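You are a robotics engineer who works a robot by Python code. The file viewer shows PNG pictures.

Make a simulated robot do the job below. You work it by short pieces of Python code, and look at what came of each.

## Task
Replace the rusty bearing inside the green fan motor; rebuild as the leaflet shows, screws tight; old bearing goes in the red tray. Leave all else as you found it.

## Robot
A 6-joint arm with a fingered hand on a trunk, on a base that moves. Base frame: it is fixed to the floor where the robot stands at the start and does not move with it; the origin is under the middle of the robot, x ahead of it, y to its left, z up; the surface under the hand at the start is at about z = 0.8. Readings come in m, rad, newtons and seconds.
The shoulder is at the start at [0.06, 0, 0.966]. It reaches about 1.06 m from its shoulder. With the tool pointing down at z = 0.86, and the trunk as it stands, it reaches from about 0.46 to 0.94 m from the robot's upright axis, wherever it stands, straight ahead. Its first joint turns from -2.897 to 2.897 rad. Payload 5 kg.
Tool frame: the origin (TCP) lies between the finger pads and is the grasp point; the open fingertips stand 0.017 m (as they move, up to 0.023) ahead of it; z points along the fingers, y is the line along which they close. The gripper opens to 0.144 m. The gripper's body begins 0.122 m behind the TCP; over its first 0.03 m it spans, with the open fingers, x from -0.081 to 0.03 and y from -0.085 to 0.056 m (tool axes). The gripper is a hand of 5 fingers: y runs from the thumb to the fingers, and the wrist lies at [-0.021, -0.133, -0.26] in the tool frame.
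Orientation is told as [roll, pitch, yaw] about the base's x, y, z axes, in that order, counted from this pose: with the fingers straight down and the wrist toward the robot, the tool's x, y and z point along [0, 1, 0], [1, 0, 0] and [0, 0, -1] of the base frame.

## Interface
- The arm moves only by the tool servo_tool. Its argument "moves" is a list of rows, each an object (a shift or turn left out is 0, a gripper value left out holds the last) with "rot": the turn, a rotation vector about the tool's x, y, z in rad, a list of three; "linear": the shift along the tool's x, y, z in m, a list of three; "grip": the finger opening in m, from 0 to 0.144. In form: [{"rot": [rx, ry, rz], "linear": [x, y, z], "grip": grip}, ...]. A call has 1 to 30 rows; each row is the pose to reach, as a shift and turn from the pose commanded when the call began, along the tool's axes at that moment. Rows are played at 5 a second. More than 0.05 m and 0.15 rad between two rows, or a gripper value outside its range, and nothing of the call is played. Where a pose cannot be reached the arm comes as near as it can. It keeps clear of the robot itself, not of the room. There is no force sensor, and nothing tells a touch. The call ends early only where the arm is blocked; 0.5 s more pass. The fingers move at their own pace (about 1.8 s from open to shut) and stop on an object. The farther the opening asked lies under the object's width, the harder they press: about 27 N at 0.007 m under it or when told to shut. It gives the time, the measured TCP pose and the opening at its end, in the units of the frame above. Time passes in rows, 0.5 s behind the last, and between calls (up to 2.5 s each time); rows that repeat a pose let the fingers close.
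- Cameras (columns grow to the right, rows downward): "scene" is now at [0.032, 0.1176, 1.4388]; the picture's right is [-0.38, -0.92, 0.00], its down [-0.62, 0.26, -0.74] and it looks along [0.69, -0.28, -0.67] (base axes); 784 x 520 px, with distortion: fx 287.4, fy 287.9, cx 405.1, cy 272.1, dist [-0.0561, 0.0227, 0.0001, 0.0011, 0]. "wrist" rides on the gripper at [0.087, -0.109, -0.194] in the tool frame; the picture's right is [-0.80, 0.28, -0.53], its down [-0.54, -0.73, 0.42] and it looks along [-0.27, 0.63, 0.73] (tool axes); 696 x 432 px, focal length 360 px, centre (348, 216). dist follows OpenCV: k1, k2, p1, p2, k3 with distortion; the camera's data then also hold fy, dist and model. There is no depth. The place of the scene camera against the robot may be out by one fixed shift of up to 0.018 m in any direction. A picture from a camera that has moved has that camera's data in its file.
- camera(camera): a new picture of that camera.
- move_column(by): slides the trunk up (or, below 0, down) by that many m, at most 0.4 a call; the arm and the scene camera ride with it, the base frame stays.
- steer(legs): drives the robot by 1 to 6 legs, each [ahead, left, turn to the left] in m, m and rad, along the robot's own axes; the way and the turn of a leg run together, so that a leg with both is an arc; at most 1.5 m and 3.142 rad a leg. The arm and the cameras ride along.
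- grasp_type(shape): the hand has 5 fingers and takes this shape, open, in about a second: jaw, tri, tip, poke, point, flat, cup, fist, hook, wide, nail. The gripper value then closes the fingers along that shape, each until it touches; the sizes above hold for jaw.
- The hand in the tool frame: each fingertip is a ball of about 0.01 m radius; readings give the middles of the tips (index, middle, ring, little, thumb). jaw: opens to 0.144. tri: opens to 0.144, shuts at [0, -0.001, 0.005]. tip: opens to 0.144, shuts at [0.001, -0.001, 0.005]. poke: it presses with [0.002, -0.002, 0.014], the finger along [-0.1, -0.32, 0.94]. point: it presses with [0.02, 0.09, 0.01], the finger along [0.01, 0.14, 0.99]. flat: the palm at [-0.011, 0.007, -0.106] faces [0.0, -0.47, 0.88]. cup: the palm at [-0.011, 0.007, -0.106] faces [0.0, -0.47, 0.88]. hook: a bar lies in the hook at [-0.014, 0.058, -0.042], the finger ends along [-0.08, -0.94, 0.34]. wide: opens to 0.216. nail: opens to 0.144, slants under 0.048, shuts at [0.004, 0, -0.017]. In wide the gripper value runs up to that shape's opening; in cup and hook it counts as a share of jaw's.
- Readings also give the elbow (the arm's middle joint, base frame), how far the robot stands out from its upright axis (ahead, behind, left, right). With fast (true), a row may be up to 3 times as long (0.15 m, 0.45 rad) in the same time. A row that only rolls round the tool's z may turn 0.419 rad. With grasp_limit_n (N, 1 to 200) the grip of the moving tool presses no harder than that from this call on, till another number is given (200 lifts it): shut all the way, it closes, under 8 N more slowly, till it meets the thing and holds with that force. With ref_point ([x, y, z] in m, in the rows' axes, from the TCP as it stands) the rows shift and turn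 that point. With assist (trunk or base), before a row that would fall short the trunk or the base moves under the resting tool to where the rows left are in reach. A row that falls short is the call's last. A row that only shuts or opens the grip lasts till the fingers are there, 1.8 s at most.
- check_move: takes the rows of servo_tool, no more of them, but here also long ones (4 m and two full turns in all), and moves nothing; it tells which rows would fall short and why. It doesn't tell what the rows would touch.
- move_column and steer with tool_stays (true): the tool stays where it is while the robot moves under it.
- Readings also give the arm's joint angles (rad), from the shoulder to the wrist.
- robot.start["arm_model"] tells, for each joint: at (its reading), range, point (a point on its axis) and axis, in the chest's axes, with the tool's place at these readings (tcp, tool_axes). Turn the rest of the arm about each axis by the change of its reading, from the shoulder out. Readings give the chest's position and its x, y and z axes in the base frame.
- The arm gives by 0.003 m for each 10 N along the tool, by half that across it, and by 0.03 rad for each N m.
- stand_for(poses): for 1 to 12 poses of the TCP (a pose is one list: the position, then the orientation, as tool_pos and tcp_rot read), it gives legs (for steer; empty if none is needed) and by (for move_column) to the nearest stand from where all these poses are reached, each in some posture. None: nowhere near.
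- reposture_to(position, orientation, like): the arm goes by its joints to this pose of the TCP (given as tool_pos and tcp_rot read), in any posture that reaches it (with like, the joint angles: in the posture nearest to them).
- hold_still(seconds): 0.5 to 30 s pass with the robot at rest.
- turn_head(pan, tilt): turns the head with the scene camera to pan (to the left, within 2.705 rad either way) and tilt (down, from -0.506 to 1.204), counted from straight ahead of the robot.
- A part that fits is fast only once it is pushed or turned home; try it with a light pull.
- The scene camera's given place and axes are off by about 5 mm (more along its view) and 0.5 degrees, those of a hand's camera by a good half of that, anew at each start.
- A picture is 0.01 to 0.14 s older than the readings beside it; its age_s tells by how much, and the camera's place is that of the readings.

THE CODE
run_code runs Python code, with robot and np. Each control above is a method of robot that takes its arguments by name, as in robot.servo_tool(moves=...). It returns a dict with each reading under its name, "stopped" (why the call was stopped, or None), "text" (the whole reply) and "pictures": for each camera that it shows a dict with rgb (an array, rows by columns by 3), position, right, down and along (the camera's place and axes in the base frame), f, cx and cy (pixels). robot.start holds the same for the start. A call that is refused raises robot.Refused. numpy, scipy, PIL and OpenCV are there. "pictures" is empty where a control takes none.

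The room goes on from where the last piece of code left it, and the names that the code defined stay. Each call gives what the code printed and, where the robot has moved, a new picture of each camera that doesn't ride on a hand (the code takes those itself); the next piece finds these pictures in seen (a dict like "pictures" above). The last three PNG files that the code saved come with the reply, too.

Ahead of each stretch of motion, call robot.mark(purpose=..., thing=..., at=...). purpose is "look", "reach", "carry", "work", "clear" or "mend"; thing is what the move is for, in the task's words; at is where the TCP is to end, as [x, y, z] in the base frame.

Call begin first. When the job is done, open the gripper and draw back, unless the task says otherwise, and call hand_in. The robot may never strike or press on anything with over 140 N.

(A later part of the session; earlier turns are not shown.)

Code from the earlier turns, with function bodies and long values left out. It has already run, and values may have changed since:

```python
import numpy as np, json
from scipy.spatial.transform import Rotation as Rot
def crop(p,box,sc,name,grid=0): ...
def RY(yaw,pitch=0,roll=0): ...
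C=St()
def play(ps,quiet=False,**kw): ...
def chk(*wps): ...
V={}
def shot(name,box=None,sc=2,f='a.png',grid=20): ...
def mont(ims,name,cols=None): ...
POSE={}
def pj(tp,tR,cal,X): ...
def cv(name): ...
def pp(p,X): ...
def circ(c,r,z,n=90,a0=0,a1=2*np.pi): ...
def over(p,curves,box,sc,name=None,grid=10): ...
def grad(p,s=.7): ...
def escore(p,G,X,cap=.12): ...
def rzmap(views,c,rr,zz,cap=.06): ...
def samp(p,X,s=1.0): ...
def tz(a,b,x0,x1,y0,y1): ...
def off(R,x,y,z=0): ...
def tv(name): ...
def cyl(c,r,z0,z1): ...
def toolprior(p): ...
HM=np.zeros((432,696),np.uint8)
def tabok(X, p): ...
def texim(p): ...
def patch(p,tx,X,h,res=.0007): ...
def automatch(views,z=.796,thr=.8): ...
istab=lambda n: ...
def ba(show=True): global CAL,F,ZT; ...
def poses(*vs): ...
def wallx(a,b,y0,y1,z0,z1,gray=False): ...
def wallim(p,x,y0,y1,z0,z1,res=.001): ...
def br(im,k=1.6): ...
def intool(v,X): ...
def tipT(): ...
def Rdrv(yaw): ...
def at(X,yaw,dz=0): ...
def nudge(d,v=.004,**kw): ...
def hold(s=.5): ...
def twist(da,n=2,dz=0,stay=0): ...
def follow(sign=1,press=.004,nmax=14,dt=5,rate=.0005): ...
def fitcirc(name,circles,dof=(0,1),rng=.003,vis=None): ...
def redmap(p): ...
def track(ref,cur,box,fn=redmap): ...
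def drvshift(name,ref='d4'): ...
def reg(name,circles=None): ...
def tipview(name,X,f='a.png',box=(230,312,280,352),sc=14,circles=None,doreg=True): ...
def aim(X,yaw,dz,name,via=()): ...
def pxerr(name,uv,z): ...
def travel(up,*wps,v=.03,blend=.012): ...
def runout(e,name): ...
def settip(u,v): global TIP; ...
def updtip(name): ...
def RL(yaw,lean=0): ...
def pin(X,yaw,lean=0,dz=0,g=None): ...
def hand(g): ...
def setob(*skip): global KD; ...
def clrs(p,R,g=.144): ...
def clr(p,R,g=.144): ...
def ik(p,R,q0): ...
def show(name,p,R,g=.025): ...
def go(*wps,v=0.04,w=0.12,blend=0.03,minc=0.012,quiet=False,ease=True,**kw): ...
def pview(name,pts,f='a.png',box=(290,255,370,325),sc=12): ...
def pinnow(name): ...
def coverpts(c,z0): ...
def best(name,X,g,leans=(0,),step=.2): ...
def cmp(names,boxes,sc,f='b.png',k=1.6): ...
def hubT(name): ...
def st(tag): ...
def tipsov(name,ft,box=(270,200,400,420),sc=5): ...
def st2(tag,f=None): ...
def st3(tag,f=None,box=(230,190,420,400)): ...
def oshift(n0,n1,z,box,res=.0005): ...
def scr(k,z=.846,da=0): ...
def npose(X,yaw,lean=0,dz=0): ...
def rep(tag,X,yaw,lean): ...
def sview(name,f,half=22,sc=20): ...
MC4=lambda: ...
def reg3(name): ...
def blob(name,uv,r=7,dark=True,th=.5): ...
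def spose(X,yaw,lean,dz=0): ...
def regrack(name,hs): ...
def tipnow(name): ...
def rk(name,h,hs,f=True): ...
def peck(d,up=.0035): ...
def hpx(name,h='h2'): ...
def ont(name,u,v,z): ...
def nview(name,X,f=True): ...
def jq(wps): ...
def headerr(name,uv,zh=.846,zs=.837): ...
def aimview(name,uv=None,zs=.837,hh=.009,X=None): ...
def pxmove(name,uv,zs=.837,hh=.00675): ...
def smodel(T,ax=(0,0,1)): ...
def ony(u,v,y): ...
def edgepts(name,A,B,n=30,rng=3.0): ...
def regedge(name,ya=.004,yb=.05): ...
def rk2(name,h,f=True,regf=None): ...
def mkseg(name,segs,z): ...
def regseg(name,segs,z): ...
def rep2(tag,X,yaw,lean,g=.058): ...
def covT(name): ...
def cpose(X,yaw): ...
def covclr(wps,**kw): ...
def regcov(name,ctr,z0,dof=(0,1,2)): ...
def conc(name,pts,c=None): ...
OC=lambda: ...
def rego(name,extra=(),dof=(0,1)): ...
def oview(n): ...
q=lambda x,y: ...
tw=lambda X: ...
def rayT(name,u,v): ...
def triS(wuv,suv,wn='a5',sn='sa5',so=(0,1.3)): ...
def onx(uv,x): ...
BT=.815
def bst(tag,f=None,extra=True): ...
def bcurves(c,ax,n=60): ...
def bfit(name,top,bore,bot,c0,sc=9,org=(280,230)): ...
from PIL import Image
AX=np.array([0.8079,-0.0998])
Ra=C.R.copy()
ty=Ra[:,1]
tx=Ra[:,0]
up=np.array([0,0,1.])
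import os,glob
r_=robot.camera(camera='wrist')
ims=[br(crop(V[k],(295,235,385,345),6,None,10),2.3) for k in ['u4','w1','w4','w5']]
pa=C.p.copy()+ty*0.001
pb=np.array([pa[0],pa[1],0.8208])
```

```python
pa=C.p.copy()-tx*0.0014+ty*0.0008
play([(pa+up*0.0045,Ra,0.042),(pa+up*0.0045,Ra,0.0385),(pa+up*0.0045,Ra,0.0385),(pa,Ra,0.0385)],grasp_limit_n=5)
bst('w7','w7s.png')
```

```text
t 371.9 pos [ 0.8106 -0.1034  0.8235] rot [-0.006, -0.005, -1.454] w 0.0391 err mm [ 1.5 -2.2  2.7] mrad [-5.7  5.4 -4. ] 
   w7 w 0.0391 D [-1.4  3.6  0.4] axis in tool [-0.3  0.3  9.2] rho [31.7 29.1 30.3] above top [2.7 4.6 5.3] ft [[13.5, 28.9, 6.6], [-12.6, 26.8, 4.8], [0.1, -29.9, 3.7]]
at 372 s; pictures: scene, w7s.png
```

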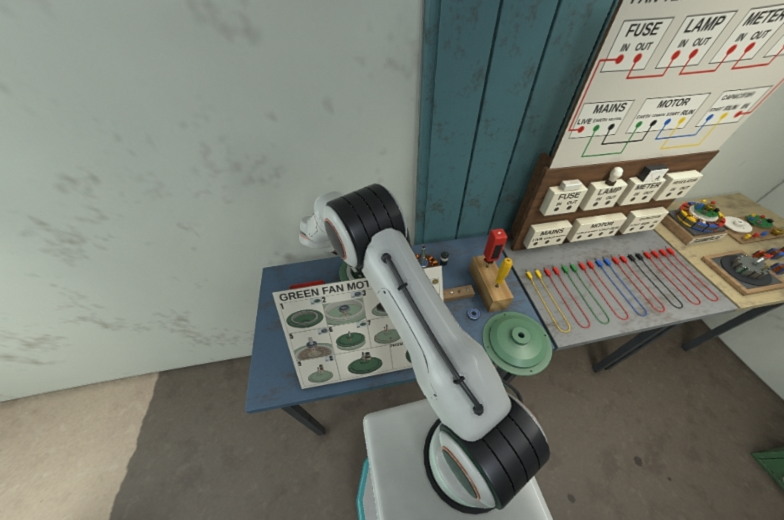

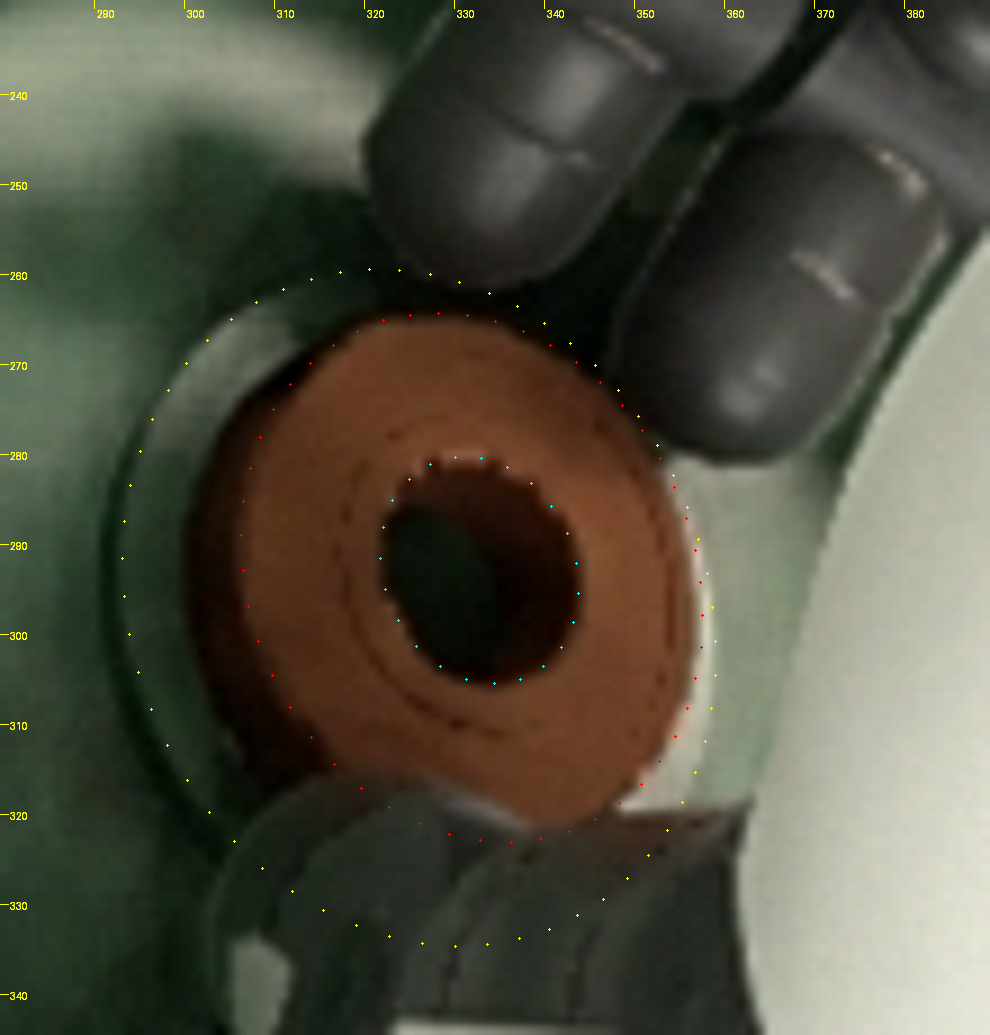

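```python
robot.mark(purpose='carry',thing='rusty bearing',at=[0.809,-0.101,0.832])
pa=C.p.copy()
play([(pa+up*0.001,Ra,0.0385),(pa+up*0.001,Ra,0.033),(pa+up*0.001,Ra,0.033)]+[(pa+up*d,Ra,0.033) for d in (0.003,0.0055,0.008,0.0105)],grasp_limit_n=5)
bst('w8','w8s.png')
```

```text
t 374.0 pos [ 0.8083 -0.1024  0.8315] rot [-0.007, 0.001, -1.452] w 0.0331 err mm [-0.8 -1.2  0.2] mrad [ 0.2  7.1 -2. ] 
   w8 w 0.0331 D [-2.3  0.8 -1.4] axis in tool [ 2.5 -2.2 15.2] rho [29.5 32.2 24.8] above top [ 9.7 10.4 11.4] ft [[11.6, 25.9, 5.4], [-11.7, 26.8, 4.9], [0.2, -26.9, 3.8]]
at 374 s; pictures: scene, w8s.png
```

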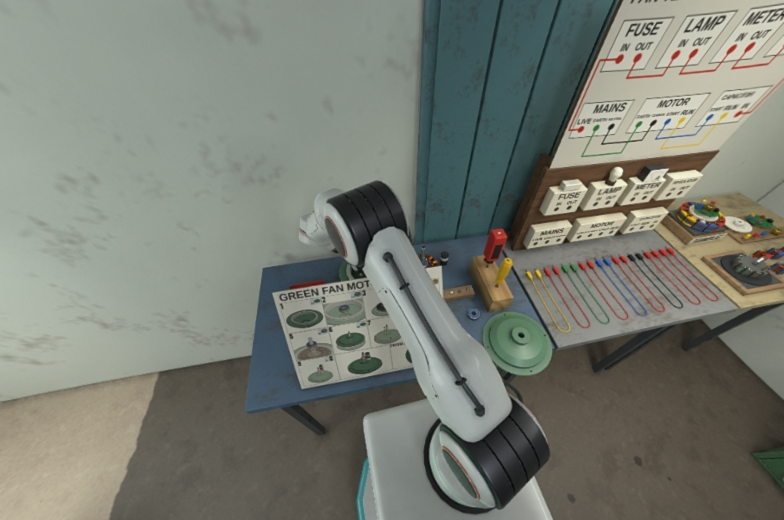

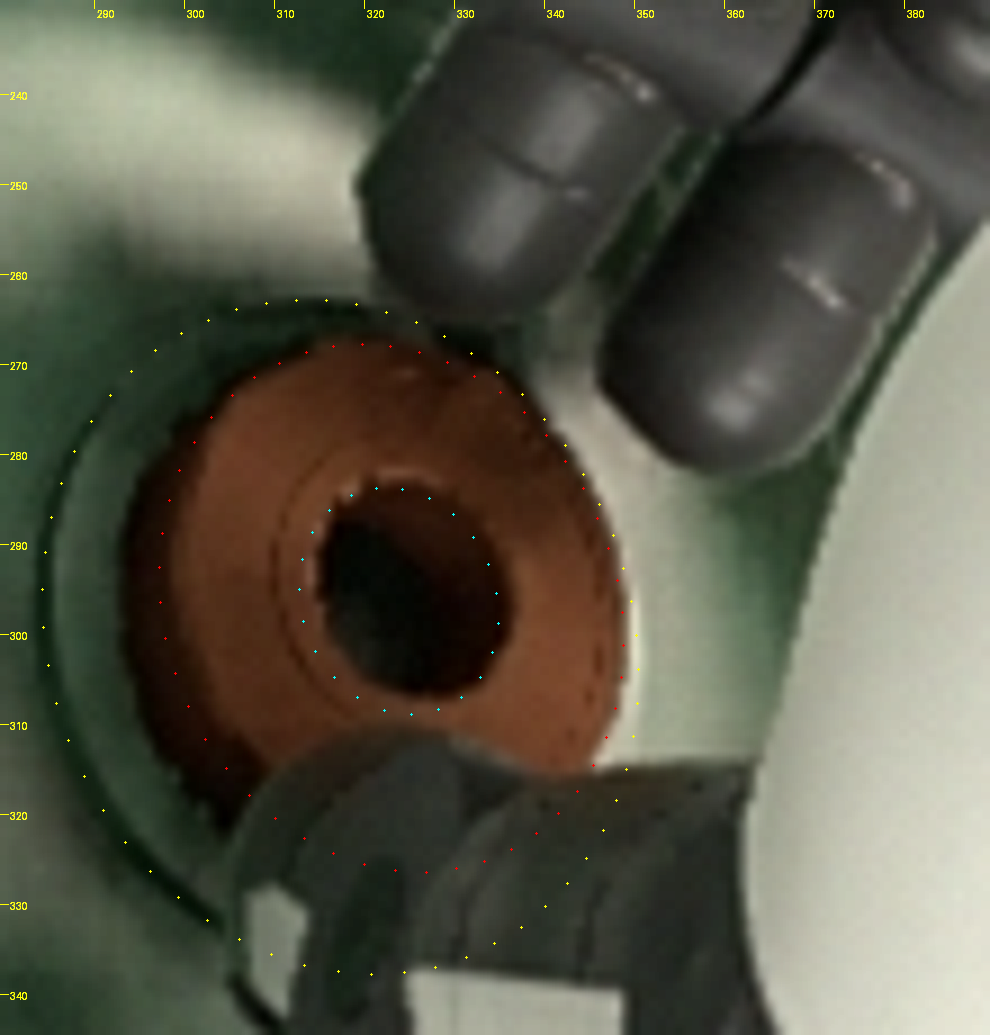

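```python
for l in (0.1,):
    print(RL(-1.45,l)[:,1],RL(-1.45,l)[:,2])
def rotabout(p,R,c,ax,ang):
    Q=Rot.from_rotvec(np.array(ax)*ang).as_matrix()
    return c+Q@(p-c),Q@R
print(C.p, C.R[:,0])
for l in (-0.25,-0.06,0.06,0.25):
    print(l, clrs(np.array([0.809,-0.101,0.822]),RL(-1.45,l),0.04))
    print(chk((np.array([0.809,-0.101,0.826]),RL(-1.45,l),0.04)))
POSE.pop('w8',None); print(rego('w8',dof=(0,1)), POSE['w8'][0], V['w8']['mp'])
```

```text
[ 0.1205 -0.9927  0.    ] [-0.0991 -0.012  -0.995 ]
[ 0.8091 -0.1012  0.8313] [0.9927 0.1205 0.    ]
-0.25 {'leaf': 0.035167813476751894, 'red': 0.30913994459901584, 'yel': 0.3292919225554736, 'block': 0.29648026602041017, 'wall': 0.1226498051303807, 'cap': 0.20347260085428379, 'coverP': 0.3414213771889327, 'rack': 0.1664740926639975, 'stator': 0.06700102065577124, 'rotor': 0.006481945668268043}
clear 0.007 every row is in reach
fingertips at the last pose, as now bent (base frame): [[0.825, -0.126, 0.825], [0.802, -0.129, 0.819], [0.753, -0.098, 0.898], [0.736, -0.099, 0.903], [0.807, -0.074, 0.823]]
None
-0.06 {'leaf': 0.06504853111231701, 'red': 0.31249237513987244, 'yel': 0.3376282523528556, 'block': 0.30180923739633037, 'wall': 0.08256826362866315, 'cap': 0.205532012712054, 'coverP': 0.35785705701472936, 'rack': 0.17815015586658284, 'stator': 0.07144000939069517, 'rotor': 0.006804496131946886}
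clear 0.008 every row is in reach
fingertips at the last pose, as now bent (base frame): [[0.824, -0.126, 0.823], [0.801, -0.13, 0.821], [0.767, -0.096, 0.908], [0.752, -0.097, 0.915], [0.806, -0.075, 0.823]]
None
0.06 {'leaf': 0.07619602340748047, 'red': 0.31544904689493014, 'yel': 0.34390328119507546, 'block': 0.30528347127147626, 'wall': 0.05799328698710977, 'cap': 0.2069550842067779, 'coverP': 0.36646857045589265, 'rack': 0.1839463161501629, 'stator': 0.07441308564819824, 'rotor': 0.006629599759751742}
clear 0.007 every row is in reach
fingertips at the last pose, as now bent (base frame): [[0.824, -0.126, 0.821], [0.8, -0.13, 0.823], [0.777, -0.095, 0.912], [0.763, -0.096, 0.921], [0.805, -0.075, 0.823]]
None
0.25 {'leaf': 0.07570501478412352, 'red': 0.3215641336614568, 'yel': 0.3553914557921357, 'block': 0.3108811448921892, 'wall': 0.023403172250951877, 'cap': 0.20930685153286435, 'coverP': 0.3781167503965439, 'rack': 0.19405384512678409, 'stator': 0.07756859760552468, 'rotor': 0.00602978311877767}
clear 0.007 every row is in reach
fingertips at the last pose, as now bent (base frame): [[0.822, -0.126, 0.819], [0.799, -0.13, 0.825], [0.794, -0.093, 0.916], [0.781, -0.094, 0.928], [0.805, -0.075, 0.823]]
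None
[-0.0012  0.0027  0.    ] [ 0.8068 -0.1003  0.8316] [ 0.8083 -0.1024  0.8315]
at 374 s; pictures: scene
```

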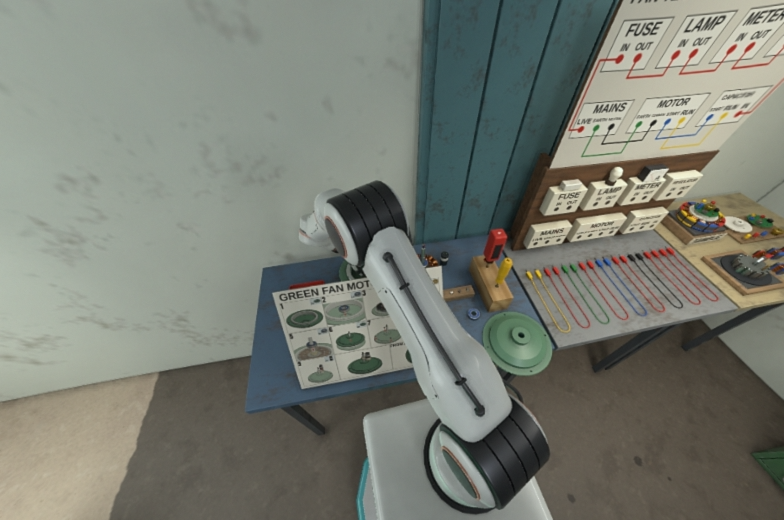

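```python
robot.mark(purpose='mend',thing='rusty bearing',at=[0.8085,-0.1023,0.822])
def RXt(yaw,a): return RY(yaw)@Rot.from_rotvec([a,0,0]).as_matrix()
Rt=RXt(-1.45,-0.05)
pb=np.array([0.8086,-0.1022,0.8188])
play([(pb+up*0.0125,RXt(-1.45,-0.03),0.0385),(pb+up*0.009,Rt,0.0385),(pb+up*0.004,Rt,0.0385),(pb,Rt,0.0385)],grasp_limit_n=10)
bst('w9','w9s.png')
```

```text
t 375.3 pos [ 0.8088 -0.1015  0.8227] rot [0.0, -0.049, -1.451] w 0.0394 err mm [0.2 0.7 3.9] mrad [ 1.   0.1 -1. ] 
   w9 w 0.0394 D [-2.   0.4 -2. ] axis in tool [ 2.1 -2.6  5.6] rho [32.9 34.7 27.9] above top [2.2 1.4 0.1] ft [[12.1, 28.9, 4.9], [-12.4, 29.0, 5.7], [-0.5, -30.3, 4.1]]
at 375 s; pictures: scene, w9s.png
```

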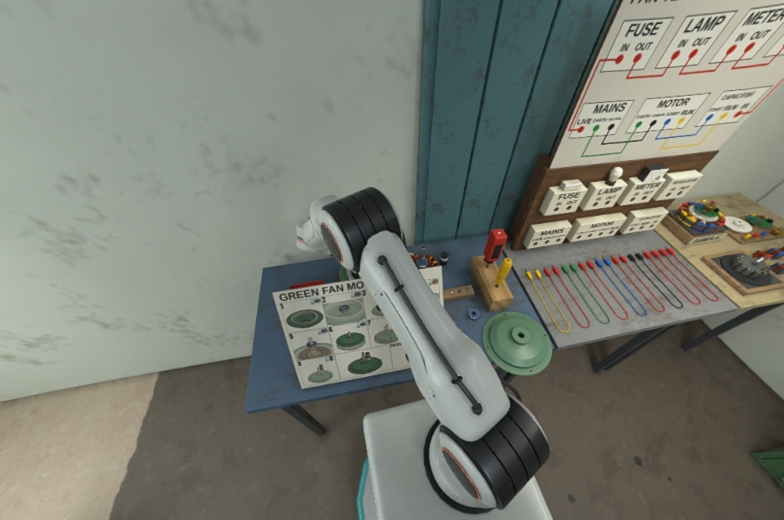

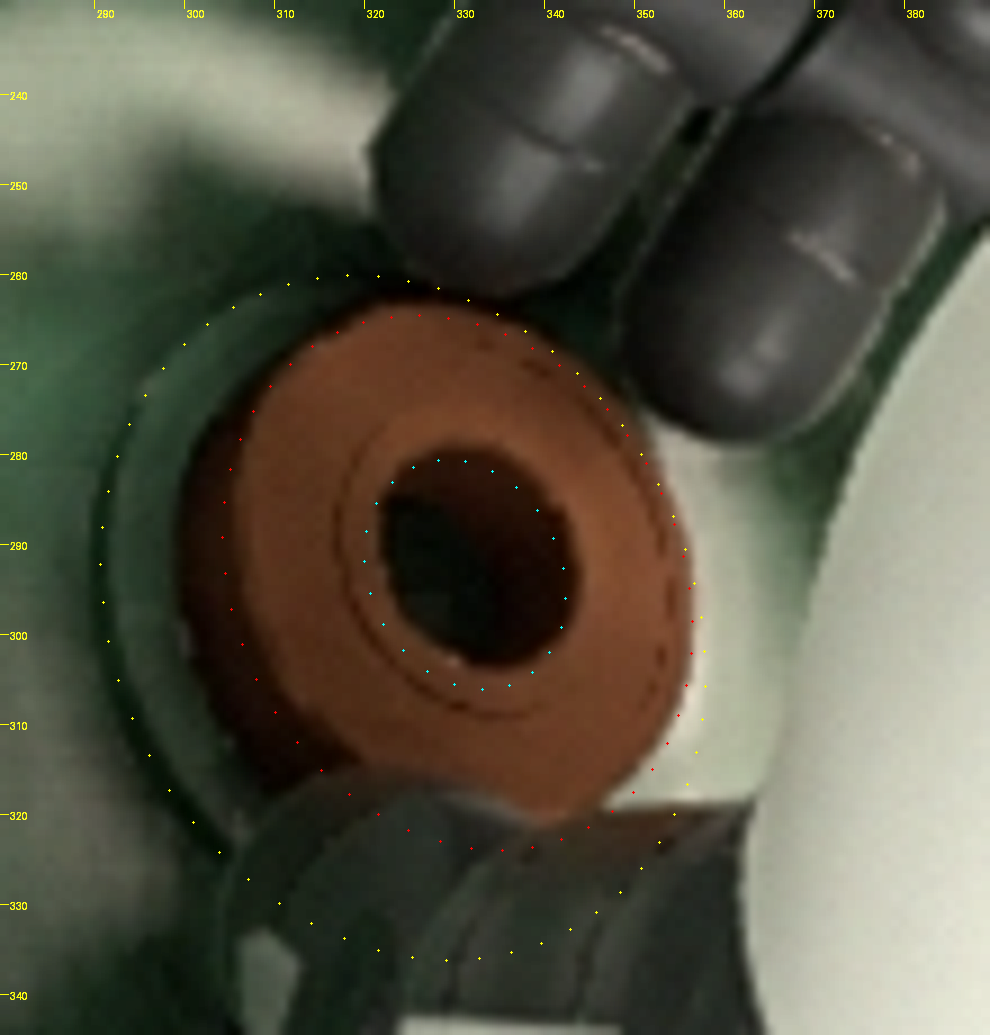

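```python
robot.mark(purpose='work',thing='rusty bearing',at=[0.8085,-0.105,0.829])
pa=C.p.copy(); Ra=C.R.copy(); tx=RY(-1.45)[:,0]; ty=RY(-1.45)[:,1]
cpiv=np.r_[pa[:2],0.810]+ty*0.027
L=[(pa,Ra,0.031),(pa,Ra,0.031)]
for a,dz in ((0.05,0.0005),(0.10,0.001),(0.15,0.0015),(0.20,0.002)):
    p_,R_=rotabout(pa,Ra,cpiv,tx,a); L.append((p_+up*dz,R_,0.031))
play(L,grasp_limit_n=10)
def bst2(tag,f=None):
    shot(tag,f=None); V[tag]['ft']=[C.last['fingertips'][i] for i in (0,1,4)]
    D=rego(tag,dof=(0,1)); v=cv(tag); tp_,tR_=POSE[tag]
    W=np.array(V[tag]['ft'])@tR_.T+tp_
    print(tag,'w',V[tag]['w'],'D',(D*1000).round(1),'axis in tool',(tR_.T@(np.r_[AX,BT]-tp_)*1000).round(1),'rho',(np.linalg.norm(W[:,:2]-AX,axis=1)*1000).round(1),'above',((W[:,2]-BT)*1000).round(1),'ft',(np.array(V[tag]['ft'])*1000).round(1).tolist())
    if f: br(over(v,[circ(AX,0.02,BT,50),circ(AX,0.0086,BT,24),circ(AX,0.026,0.808,60)],(280,230,390,345),9,None,10),1.9).save(f)
bst2('x0','x0s.png')
```

```text
t 377.2 pos [ 0.8096 -0.1045  0.8301] rot [-0.003, 0.118, -1.453] w 0.033 err mm [ 0.7 -0.   4.1] mrad [-32.1  -0.9  -2.6] 
x0 w 0.033 D [-1.7  7.   0. ] axis in tool [ 0.6  4.1 15.6] rho [25.  28.2 26.7] above [ 8.9  6.  15.7] ft [[11.1, 25.6, 4.0], [-11.9, 28.5, 6.7], [0.3, -24.2, 3.1]]
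at 377 s; pictures: scene, x0s.png
```

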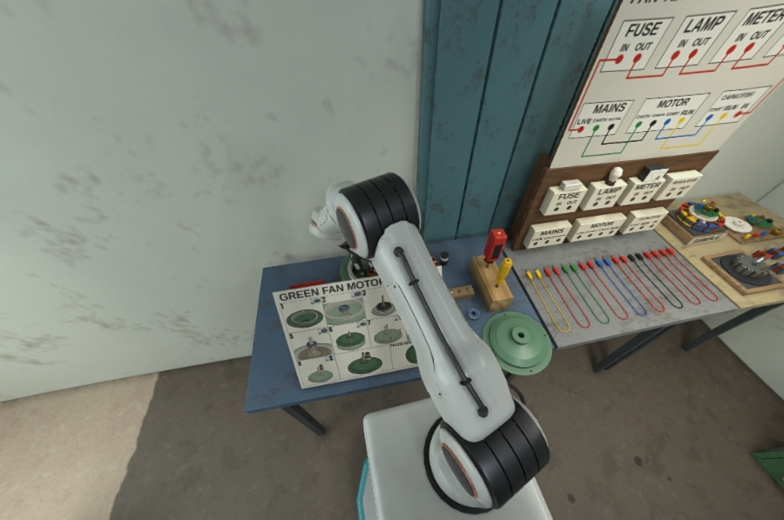

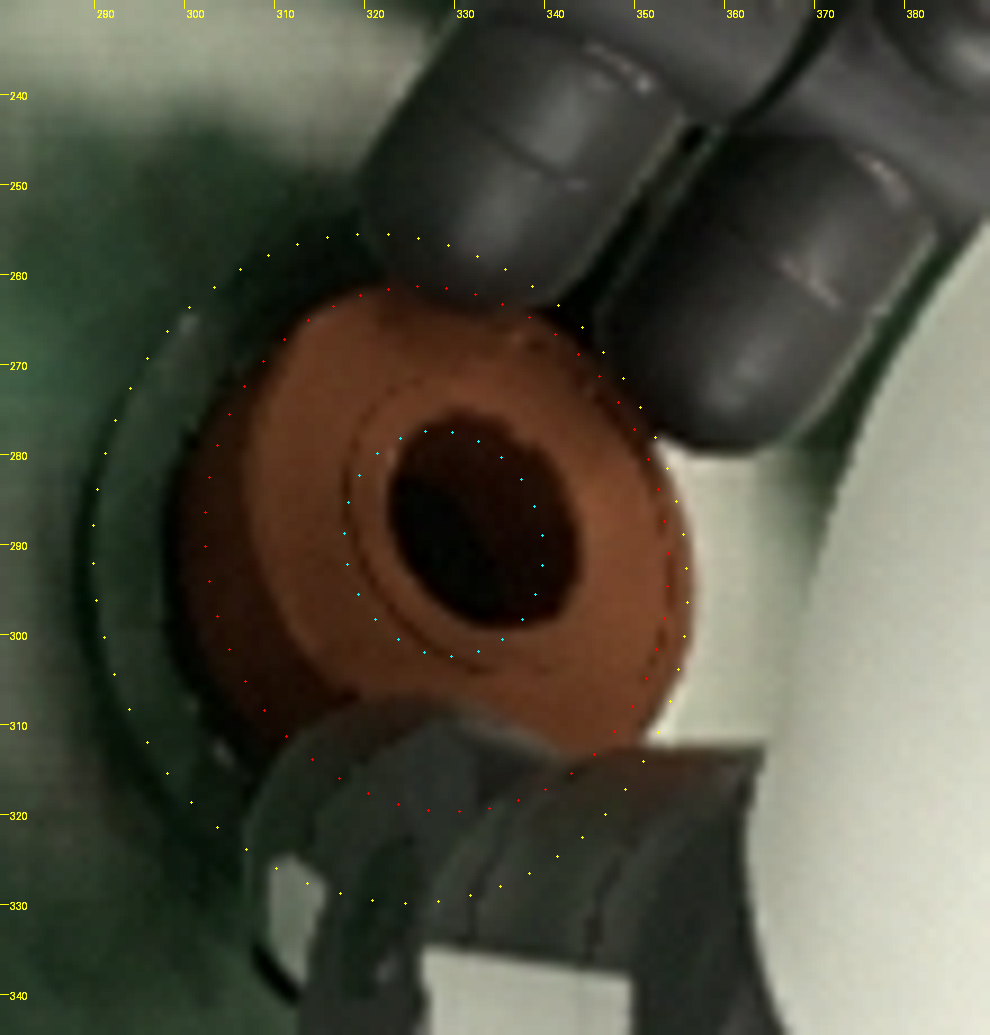

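```python
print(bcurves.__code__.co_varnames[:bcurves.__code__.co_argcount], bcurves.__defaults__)
bst2('x1')
v=cv('x1')
from scipy.optimize import minimize
from scipy.ndimage import gaussian_filter, map_coordinates
def ring3(c,n,r,N=60):
    n=n/np.linalg.norm(n); a=np.cross(n,[1,0,0]); a/=np.linalg.norm(a); b=np.cross(n,a)
    t=np.linspace(0,2*np.pi,N,endpoint=False)
    return c+r*(np.outer(np.cos(t),a)+np.outer(np.sin(t),b))
br(crop(V['x1'],(280,230,390,345),9,None,10),2.2).save('x1s.png')
```

```text
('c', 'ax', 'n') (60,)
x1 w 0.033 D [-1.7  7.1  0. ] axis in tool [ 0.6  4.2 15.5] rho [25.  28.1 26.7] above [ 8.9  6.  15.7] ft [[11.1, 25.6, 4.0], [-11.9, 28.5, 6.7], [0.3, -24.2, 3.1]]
at 377 s; pictures: x1s.png
```

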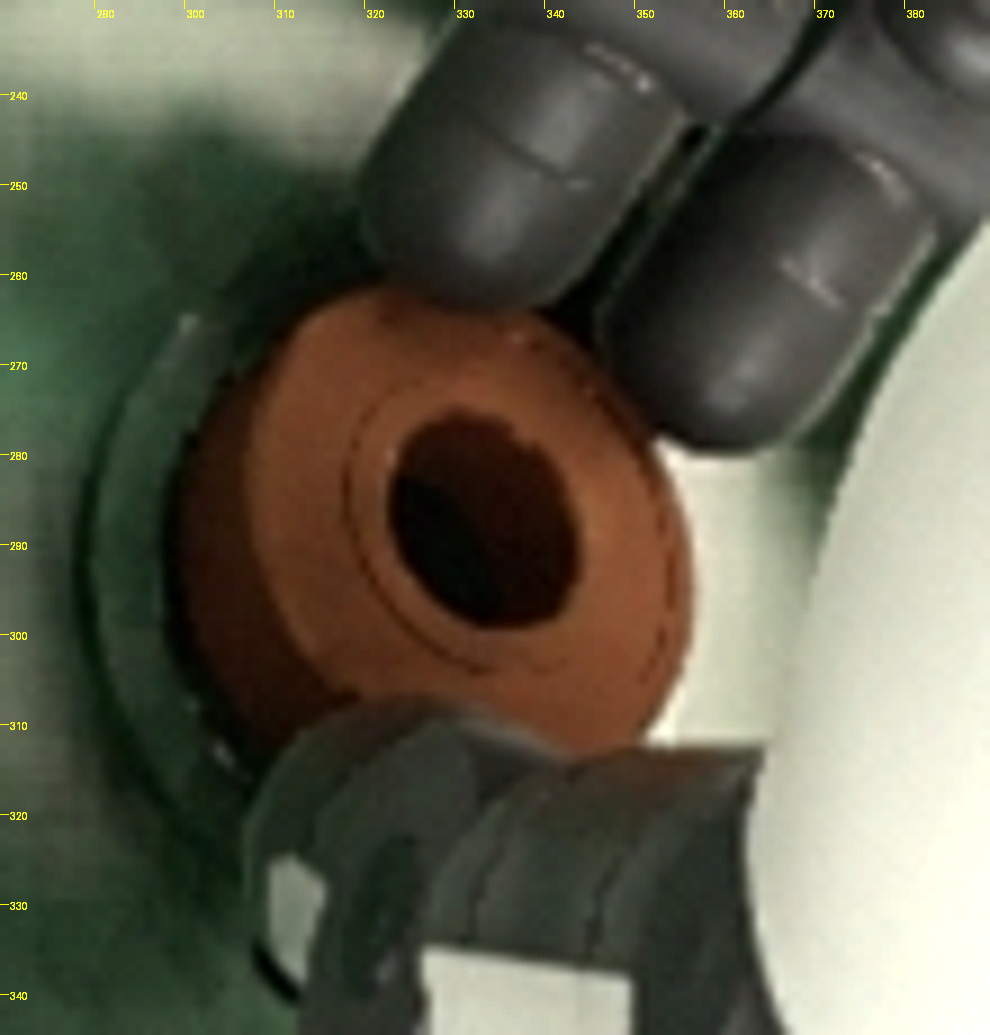

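```python
top=[(380,285),(320,310),(275,365),(250,440),(248,500),(265,580),(300,650),(345,693),(660,710),(688,650),(694,580),(680,505),(655,440),(620,375),(560,315)]
bore=[(460,408),(410,440),(388,500),(400,560),(440,608),(500,630),(555,615),(580,565),(570,500),(525,435)]
bot=[(180,500),(178,560),(200,640),(240,720)]
from scipy.optimize import least_squares
def bf(name,top,bore,bot,c0,n0=(0,0),sc=9,org=(280,230)):
    v=cv(name)
    G=[np.array(g,float)/sc+np.array(org)-0.5 if len(g) else np.zeros((0,2)) for g in (top,bore,bot)]
    def curves(x):
        n=np.array([x[3],x[4],1.]); n/=np.linalg.norm(n)
        return [ring3(x[:3],n,0.02,400),ring3(x[:3],n,0.0086,200),ring3(x[:3]-n*0.012,n,0.02,400)],n
    def res(x):
        cs,n=curves(x); out=[]
        for g,c in zip(G,cs):
            if len(g)==0: continue
            P=np.array([pp(v,X) for X in c]); A=P; B=np.roll(P,-1,0); d=B-A
            for q in g:
                t=np.clip(((q-A)*d).sum(1)/(d*d).sum(1),0,1); out.append(np.linalg.norm(A+d*t[:,None]-q,axis=1).min())
        return np.array(out)
    s=least_squares(res,np.r_[c0,n0],x_scale=[1e-3]*3+[0.03]*2)
    cs,n=curves(s.x)
    print('c-seat',((s.x[:3]-np.r_[AX,BT])*1000).round(1),'n',n.round(3),'rms',np.sqrt((s.fun**2).mean()).round(2))
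    return s.x[:3],n,cs
c_,n_,cs=bf('x1',top,bore,[],np.r_[AX,BT+0.004],(0,-0.2))
c_,n_,cs=bf('x1',top,bore,bot,np.r_[AX,BT+0.004],(0,-0.2))
br(over(cv('x1'),[c[::6] for c in cs]+[circ(AX,0.0205,0.808,60)],(280,230,390,345),9,None,10),2.2).save('x1t.png')
tp_,tR_=POSE['x1']; W=np.array(V['x1']['ft'])@tR_.T+tp_
for w_ in W:
    d=w_-c_; print('h',(d@n_*1000).round(1),'rho',(np.linalg.norm(d-n_*(d@n_))*1000).round(1))
```

```text
c-seat [ 0.2 -0.6  5.9] n [ 0.008 -0.199  0.98 ] rms 0.4
c-seat [-0.6 -1.8  3.5] n [ 0.024 -0.188  0.982] rms 0.4
h 9.4 rho 22.6
h 6.9 rho 25.5
h 6.6 rho 30.2
at 377 s; pictures: x1t.png
```

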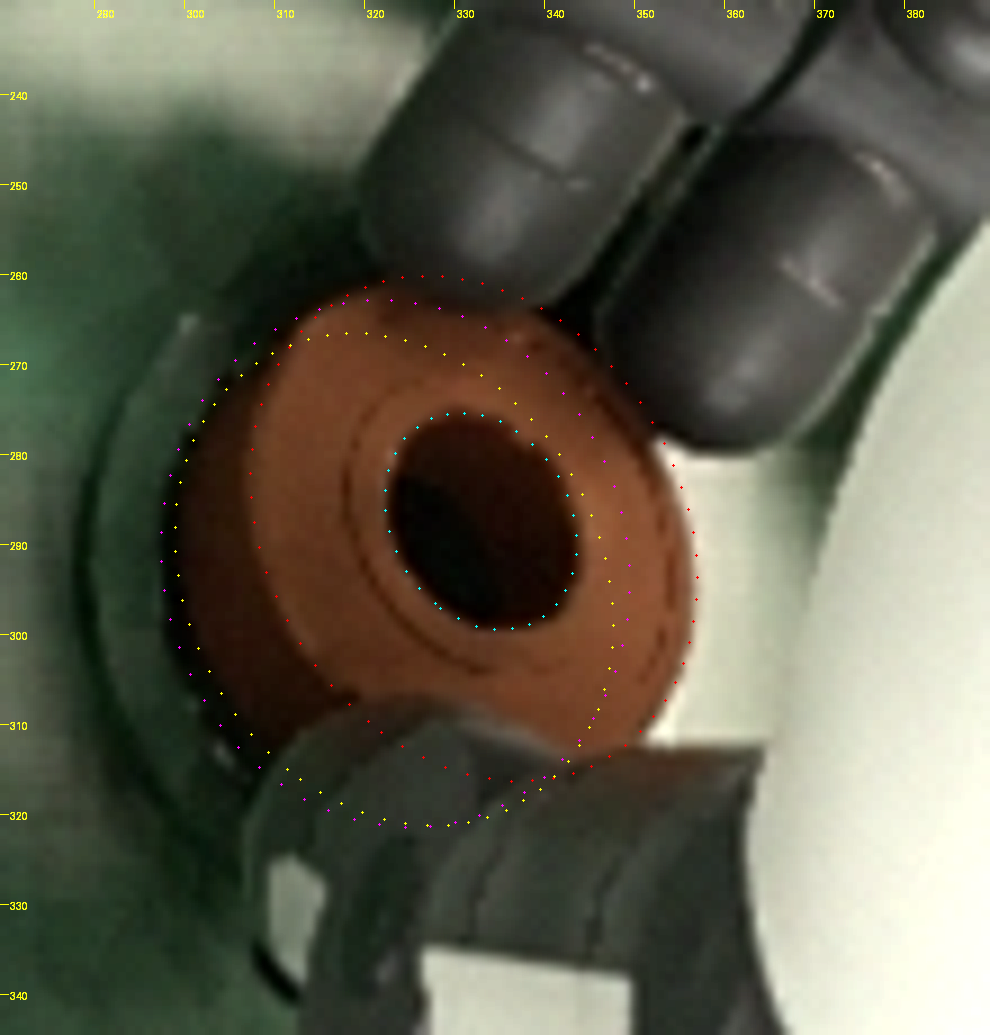

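```python
robot.mark(purpose='work',thing='rusty bearing',at=[0.808,-0.099,0.835])
pa=C.p.copy(); Ra=C.R.copy()
cpiv=pa+Ra@np.array([0,0.027,0.005])
L=[]
for a,dz,dy,g in ((0.03,0.002,0,0.031),(0.065,0.0038,0.0005,0.027),(0.10,0.0048,0.002,0.027),(0.105,0.005,0.005,0.027),(0.105,0.0052,0.008,0.027)):
    p_,R_=rotabout(pa,Ra,cpiv,tx,a); L.append((p_+up*dz-ty*dy,R_,g))
play(L,grasp_limit_n=8)
bst2('x2','x2s.png')
```

```text
t 378.5 pos [ 0.8079 -0.1016  0.8387] rot [-0.005, 0.214, -1.453] w 0.0331 err mm [-0.1 -4.   4.8] mrad [-41.3  -0.1  -1.8] 
x2 w 0.0331 D [-3. -3.  0.] axis in tool [ 3.2  0.1 23.3] rho [31.9 39.3 17.5] above [11.8  7.7 24.3] ft [[12.0, 27.5, 5.2], [-11.9, 33.9, 8.2], [0.0, -21.9, 3.3]]
at 379 s; pictures: scene, x2s.png
```

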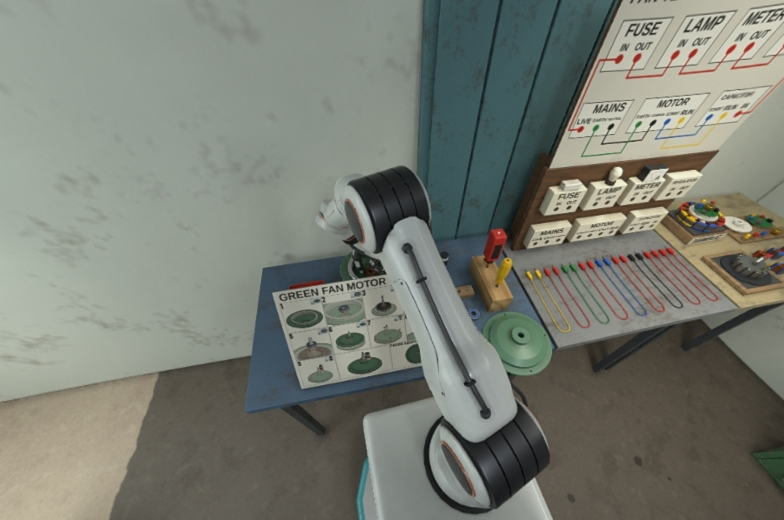

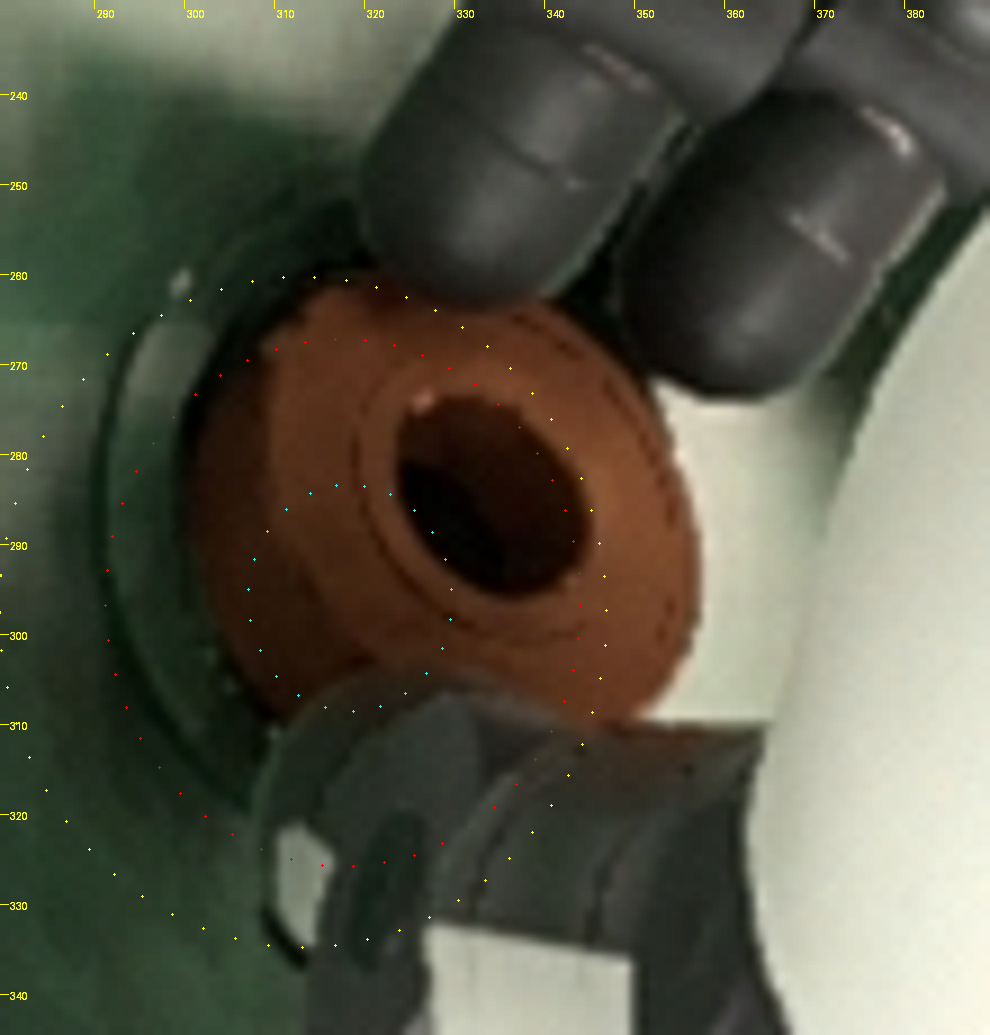

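```python
def rego2(tag,dof=(0,1),span=0.009):
    best=None
    v0=V[tag]
    from scipy.ndimage import sobel
    POSE.pop(tag,None)
    v=cv(tag)
    g=gaussian_filter(v0['rgb'].astype(float),(0.8,0.8,0))
    gm=np.sqrt((sobel(g,0)**2+sobel(g,1)**2).sum(2))
    pts=np.vstack([circ(AX,0.1076,0.832,120),circ(AX,0.0668,0.8445,100),circ(AX,0.0795,0.8445,100)])
    def proj(P):
        d=P-v['position']; z=d@v['along']
        return np.c_[v['cx']+v['f']*(d@v['right'])/z, v['cy']+v['f']*(d@v['down'])/z]
    P0_=proj(pts); ij=np.clip(np.round(P0_).astype(int),0,[695,431])
    ok=(P0_[:,0]>5)&(P0_[:,0]<690)&(P0_[:,1]>5)&(P0_[:,1]<425)&(~HM[ij[:,1],ij[:,0]].astype(bool) if HM.shape==gm.shape else True)
    pts=pts[ok]
    def sc(D):
        P=proj(pts+D); return -np.sqrt(map_coordinates(gm,[P[:,1],P[:,0]],order=1,mode='nearest')).mean()
    gs=np.arange(-span,span+1e-6,0.001)
    c=min(((sc(np.array([a,b,0])),a,b) for a in gs for b in gs))
    x0=np.array([c[1],c[2],0.])
    def f(x):
        D=x0.copy(); D[list(dof)]=x*1e-3; return sc(D)
    s=minimize(f,x0[list(dof)]*1e3,method='Nelder-Mead',options=dict(initial_simplex=np.vstack([x0[list(dof)]*1e3,x0[list(dof)]*1e3+0.7*np.eye(len(dof))])))
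    D=x0.copy(); D[list(dof)]=s.x*1e-3
    return D,s.fun
print(HM.shape,HM.dtype,HM.mean())
for t_ in ['w7','w8','w9','x1','x2']:
    print(t_,rego2(t_),rego2(t_,(0,1,2)))
D,_=rego2('x2')
v=cv('x2')
cur=[circ(AX+D[:2],0.1076,0.832,160),circ(AX+D[:2],0.0668,0.8445,120),circ(AX+D[:2],0.0795,0.8445,120),circ(AX+D[:2],0.026,0.808,40)]
br(over(v,cur,(150,90,480,432),3.5,None,20),1.3).save('x2o.png')
```

```text
(432, 696) uint8 0.38364064495530015
w7 (array([ 0.0015, -0.0035,  0.    ]), -30.17728401446533) (array([ 0.0017, -0.0043, -0.0018]), -30.662862724184123)
w8 (array([ 0.0013, -0.0029,  0.    ]), -29.750556703920225) (array([ 0.0016, -0.0038, -0.0019]), -30.627541407383326)
w9 (array([ 0.0012, -0.0032,  0.    ]), -29.965398682612793) (array([ 0.0014, -0.004 , -0.0013]), -30.360169624706156)
x1 (array([ 0.002, -0.007,  0.   ]), -27.84806020459567) (array([ 0.0021, -0.0074, -0.0014]), -28.118881899915706)
x2 (array([ 0.0025, -0.0096,  0.    ]), -27.778727995195087) (array([ 0.0023, -0.0093,  0.0023]), -28.15931269015655)
at 379 s; pictures: x2o.png
```

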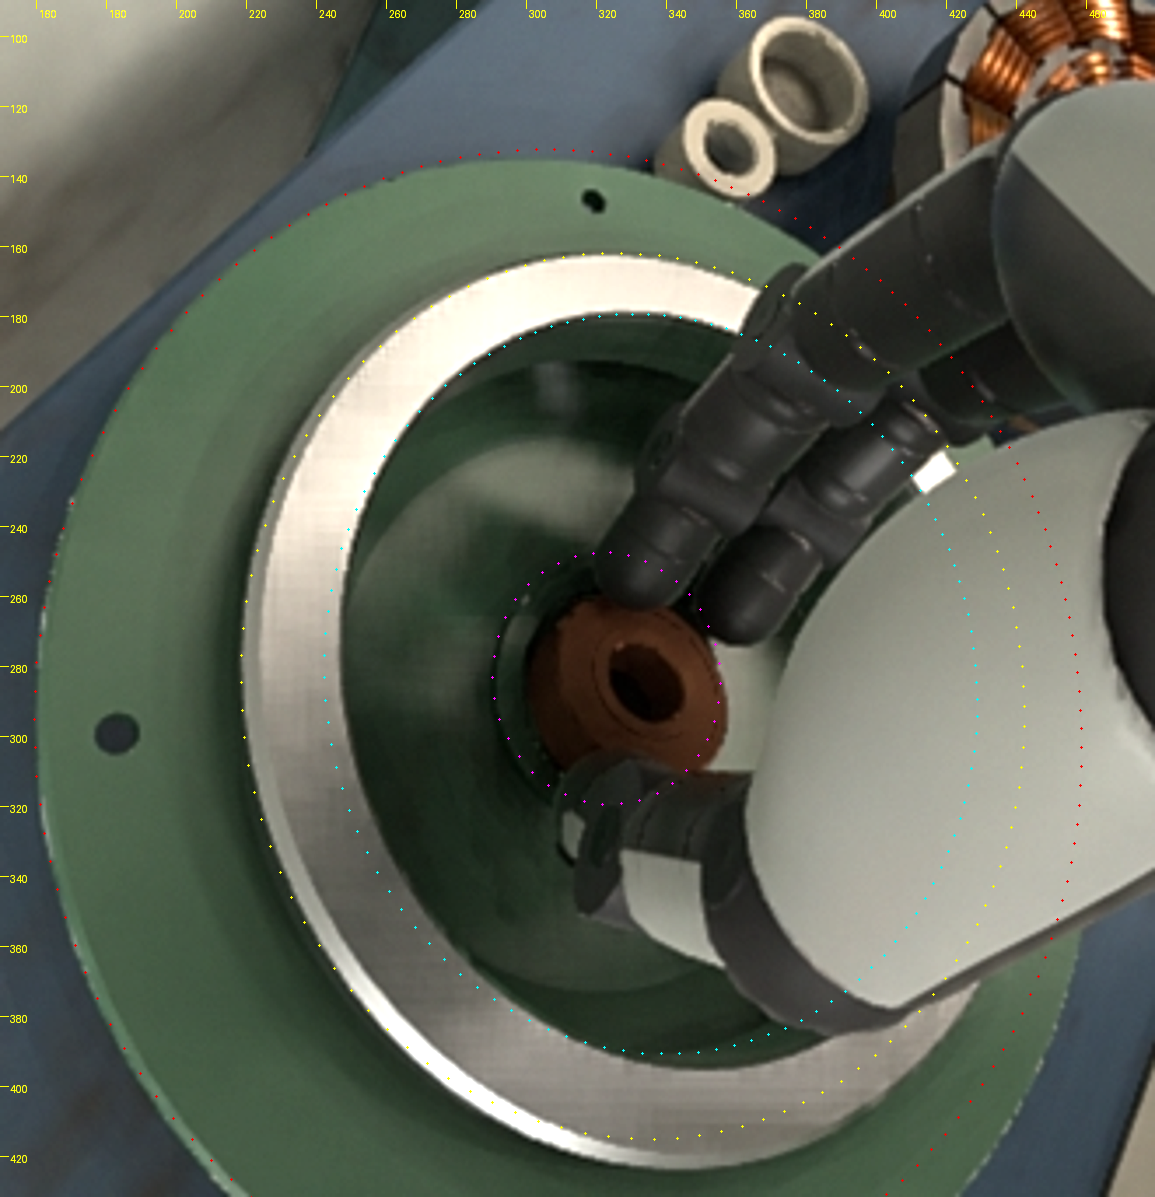

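```python
from scipy.ndimage import sobel
def proj(v,P):
    d=np.atleast_2d(P)-v['position']; z=d@v['along']
    return np.c_[v['cx']+v['f']*(d@v['right'])/z, v['cy']+v['f']*(d@v['down'])/z]
def fitpts(v,groups,x0,free):
    # groups: list of (px array, r, z); x: dx,dy,dz,rx,ry of motor about (AX,0.81)
    c0=np.r_[AX,0.81]
    def T(x,P): return (P-c0)@Rot.from_rotvec([x[3],x[4],0]).as_matrix().T+c0+x[:3]
    def res(y):
        x=np.array(x0,float); x[free]=y; out=[]
        for g,r,z in groups:
            P=proj(v,T(x,circ(AX,r,z,500))); A=P[:-1]; d=P[1:]-A
            for q in g:
                t=np.clip(((q-A)*d).sum(1)/((d*d).sum(1)+1e-12),0,1); out.append(np.linalg.norm(A+d*t[:,None]-q,axis=1).min())
        return np.array(out)
    s=least_squares(res,np.array(x0,float)[free],x_scale=np.array([1e-3]*3+[0.01]*2)[free])
    x=np.array(x0,float); x[free]=s.x
    return x,np.sqrt((s.fun**2).mean()),(lambda P:T(x,P))
z2=lambda L: np.array(L,float)/3.5+np.array([150,90])-0.5
fl=z2([(510,160),(650,176),(780,235),(380,186),(250,257),(130,400),(60,550),(38,720),(52,850),(110,1020),(200,1145)])
ro=z2([(620,253),(720,275),(500,272),(400,340),(320,440)])
ri=z2([(650,314),(730,328),(550,325),(450,395),(380,510),(345,650),(345,770),(390,880),(470,975),(580,1045),(700,1068),(800,1048)])
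POSE.pop('x2',None); v=cv('x2')
for free in ([0,1],[0,1,2],[0,1,2,3,4]):
    x,rms,Tm=fitpts(v,[(fl,0.1076,0.832),(ro,0.0795,0.8445),(ri,0.0668,0.8445)],[0.002,-0.009,0,0,0],free)
    print((x*1000).round(1),rms)
cur=[Tm(circ(AX,0.1076,0.832,160)),Tm(circ(AX,0.0668,0.8445,120)),Tm(circ(AX,0.0795,0.8445,120)),Tm(circ(AX,0.026,0.808,40)),circ(np.array([0.8577,-0.2283]),0.0135,0.817,20)]
br(over(v,cur,(150,90,480,432),3.5,None,20),1.3).save('x2p.png')
br(crop(V['x2'],(280,230,390,345),9,None,10),2.4).save('x2q.png')
```

```text
[ 0.8 -9.3  0.   0.   0. ] 2.208471592518268
[ 0.7 -9.   1.9  0.   0. ] 2.1092374640898566
[ 1.3 -7.1  4.1 65.9 -5.3] 1.4016896161193126
at 379 s; pictures: x2p.png, x2q.png
```

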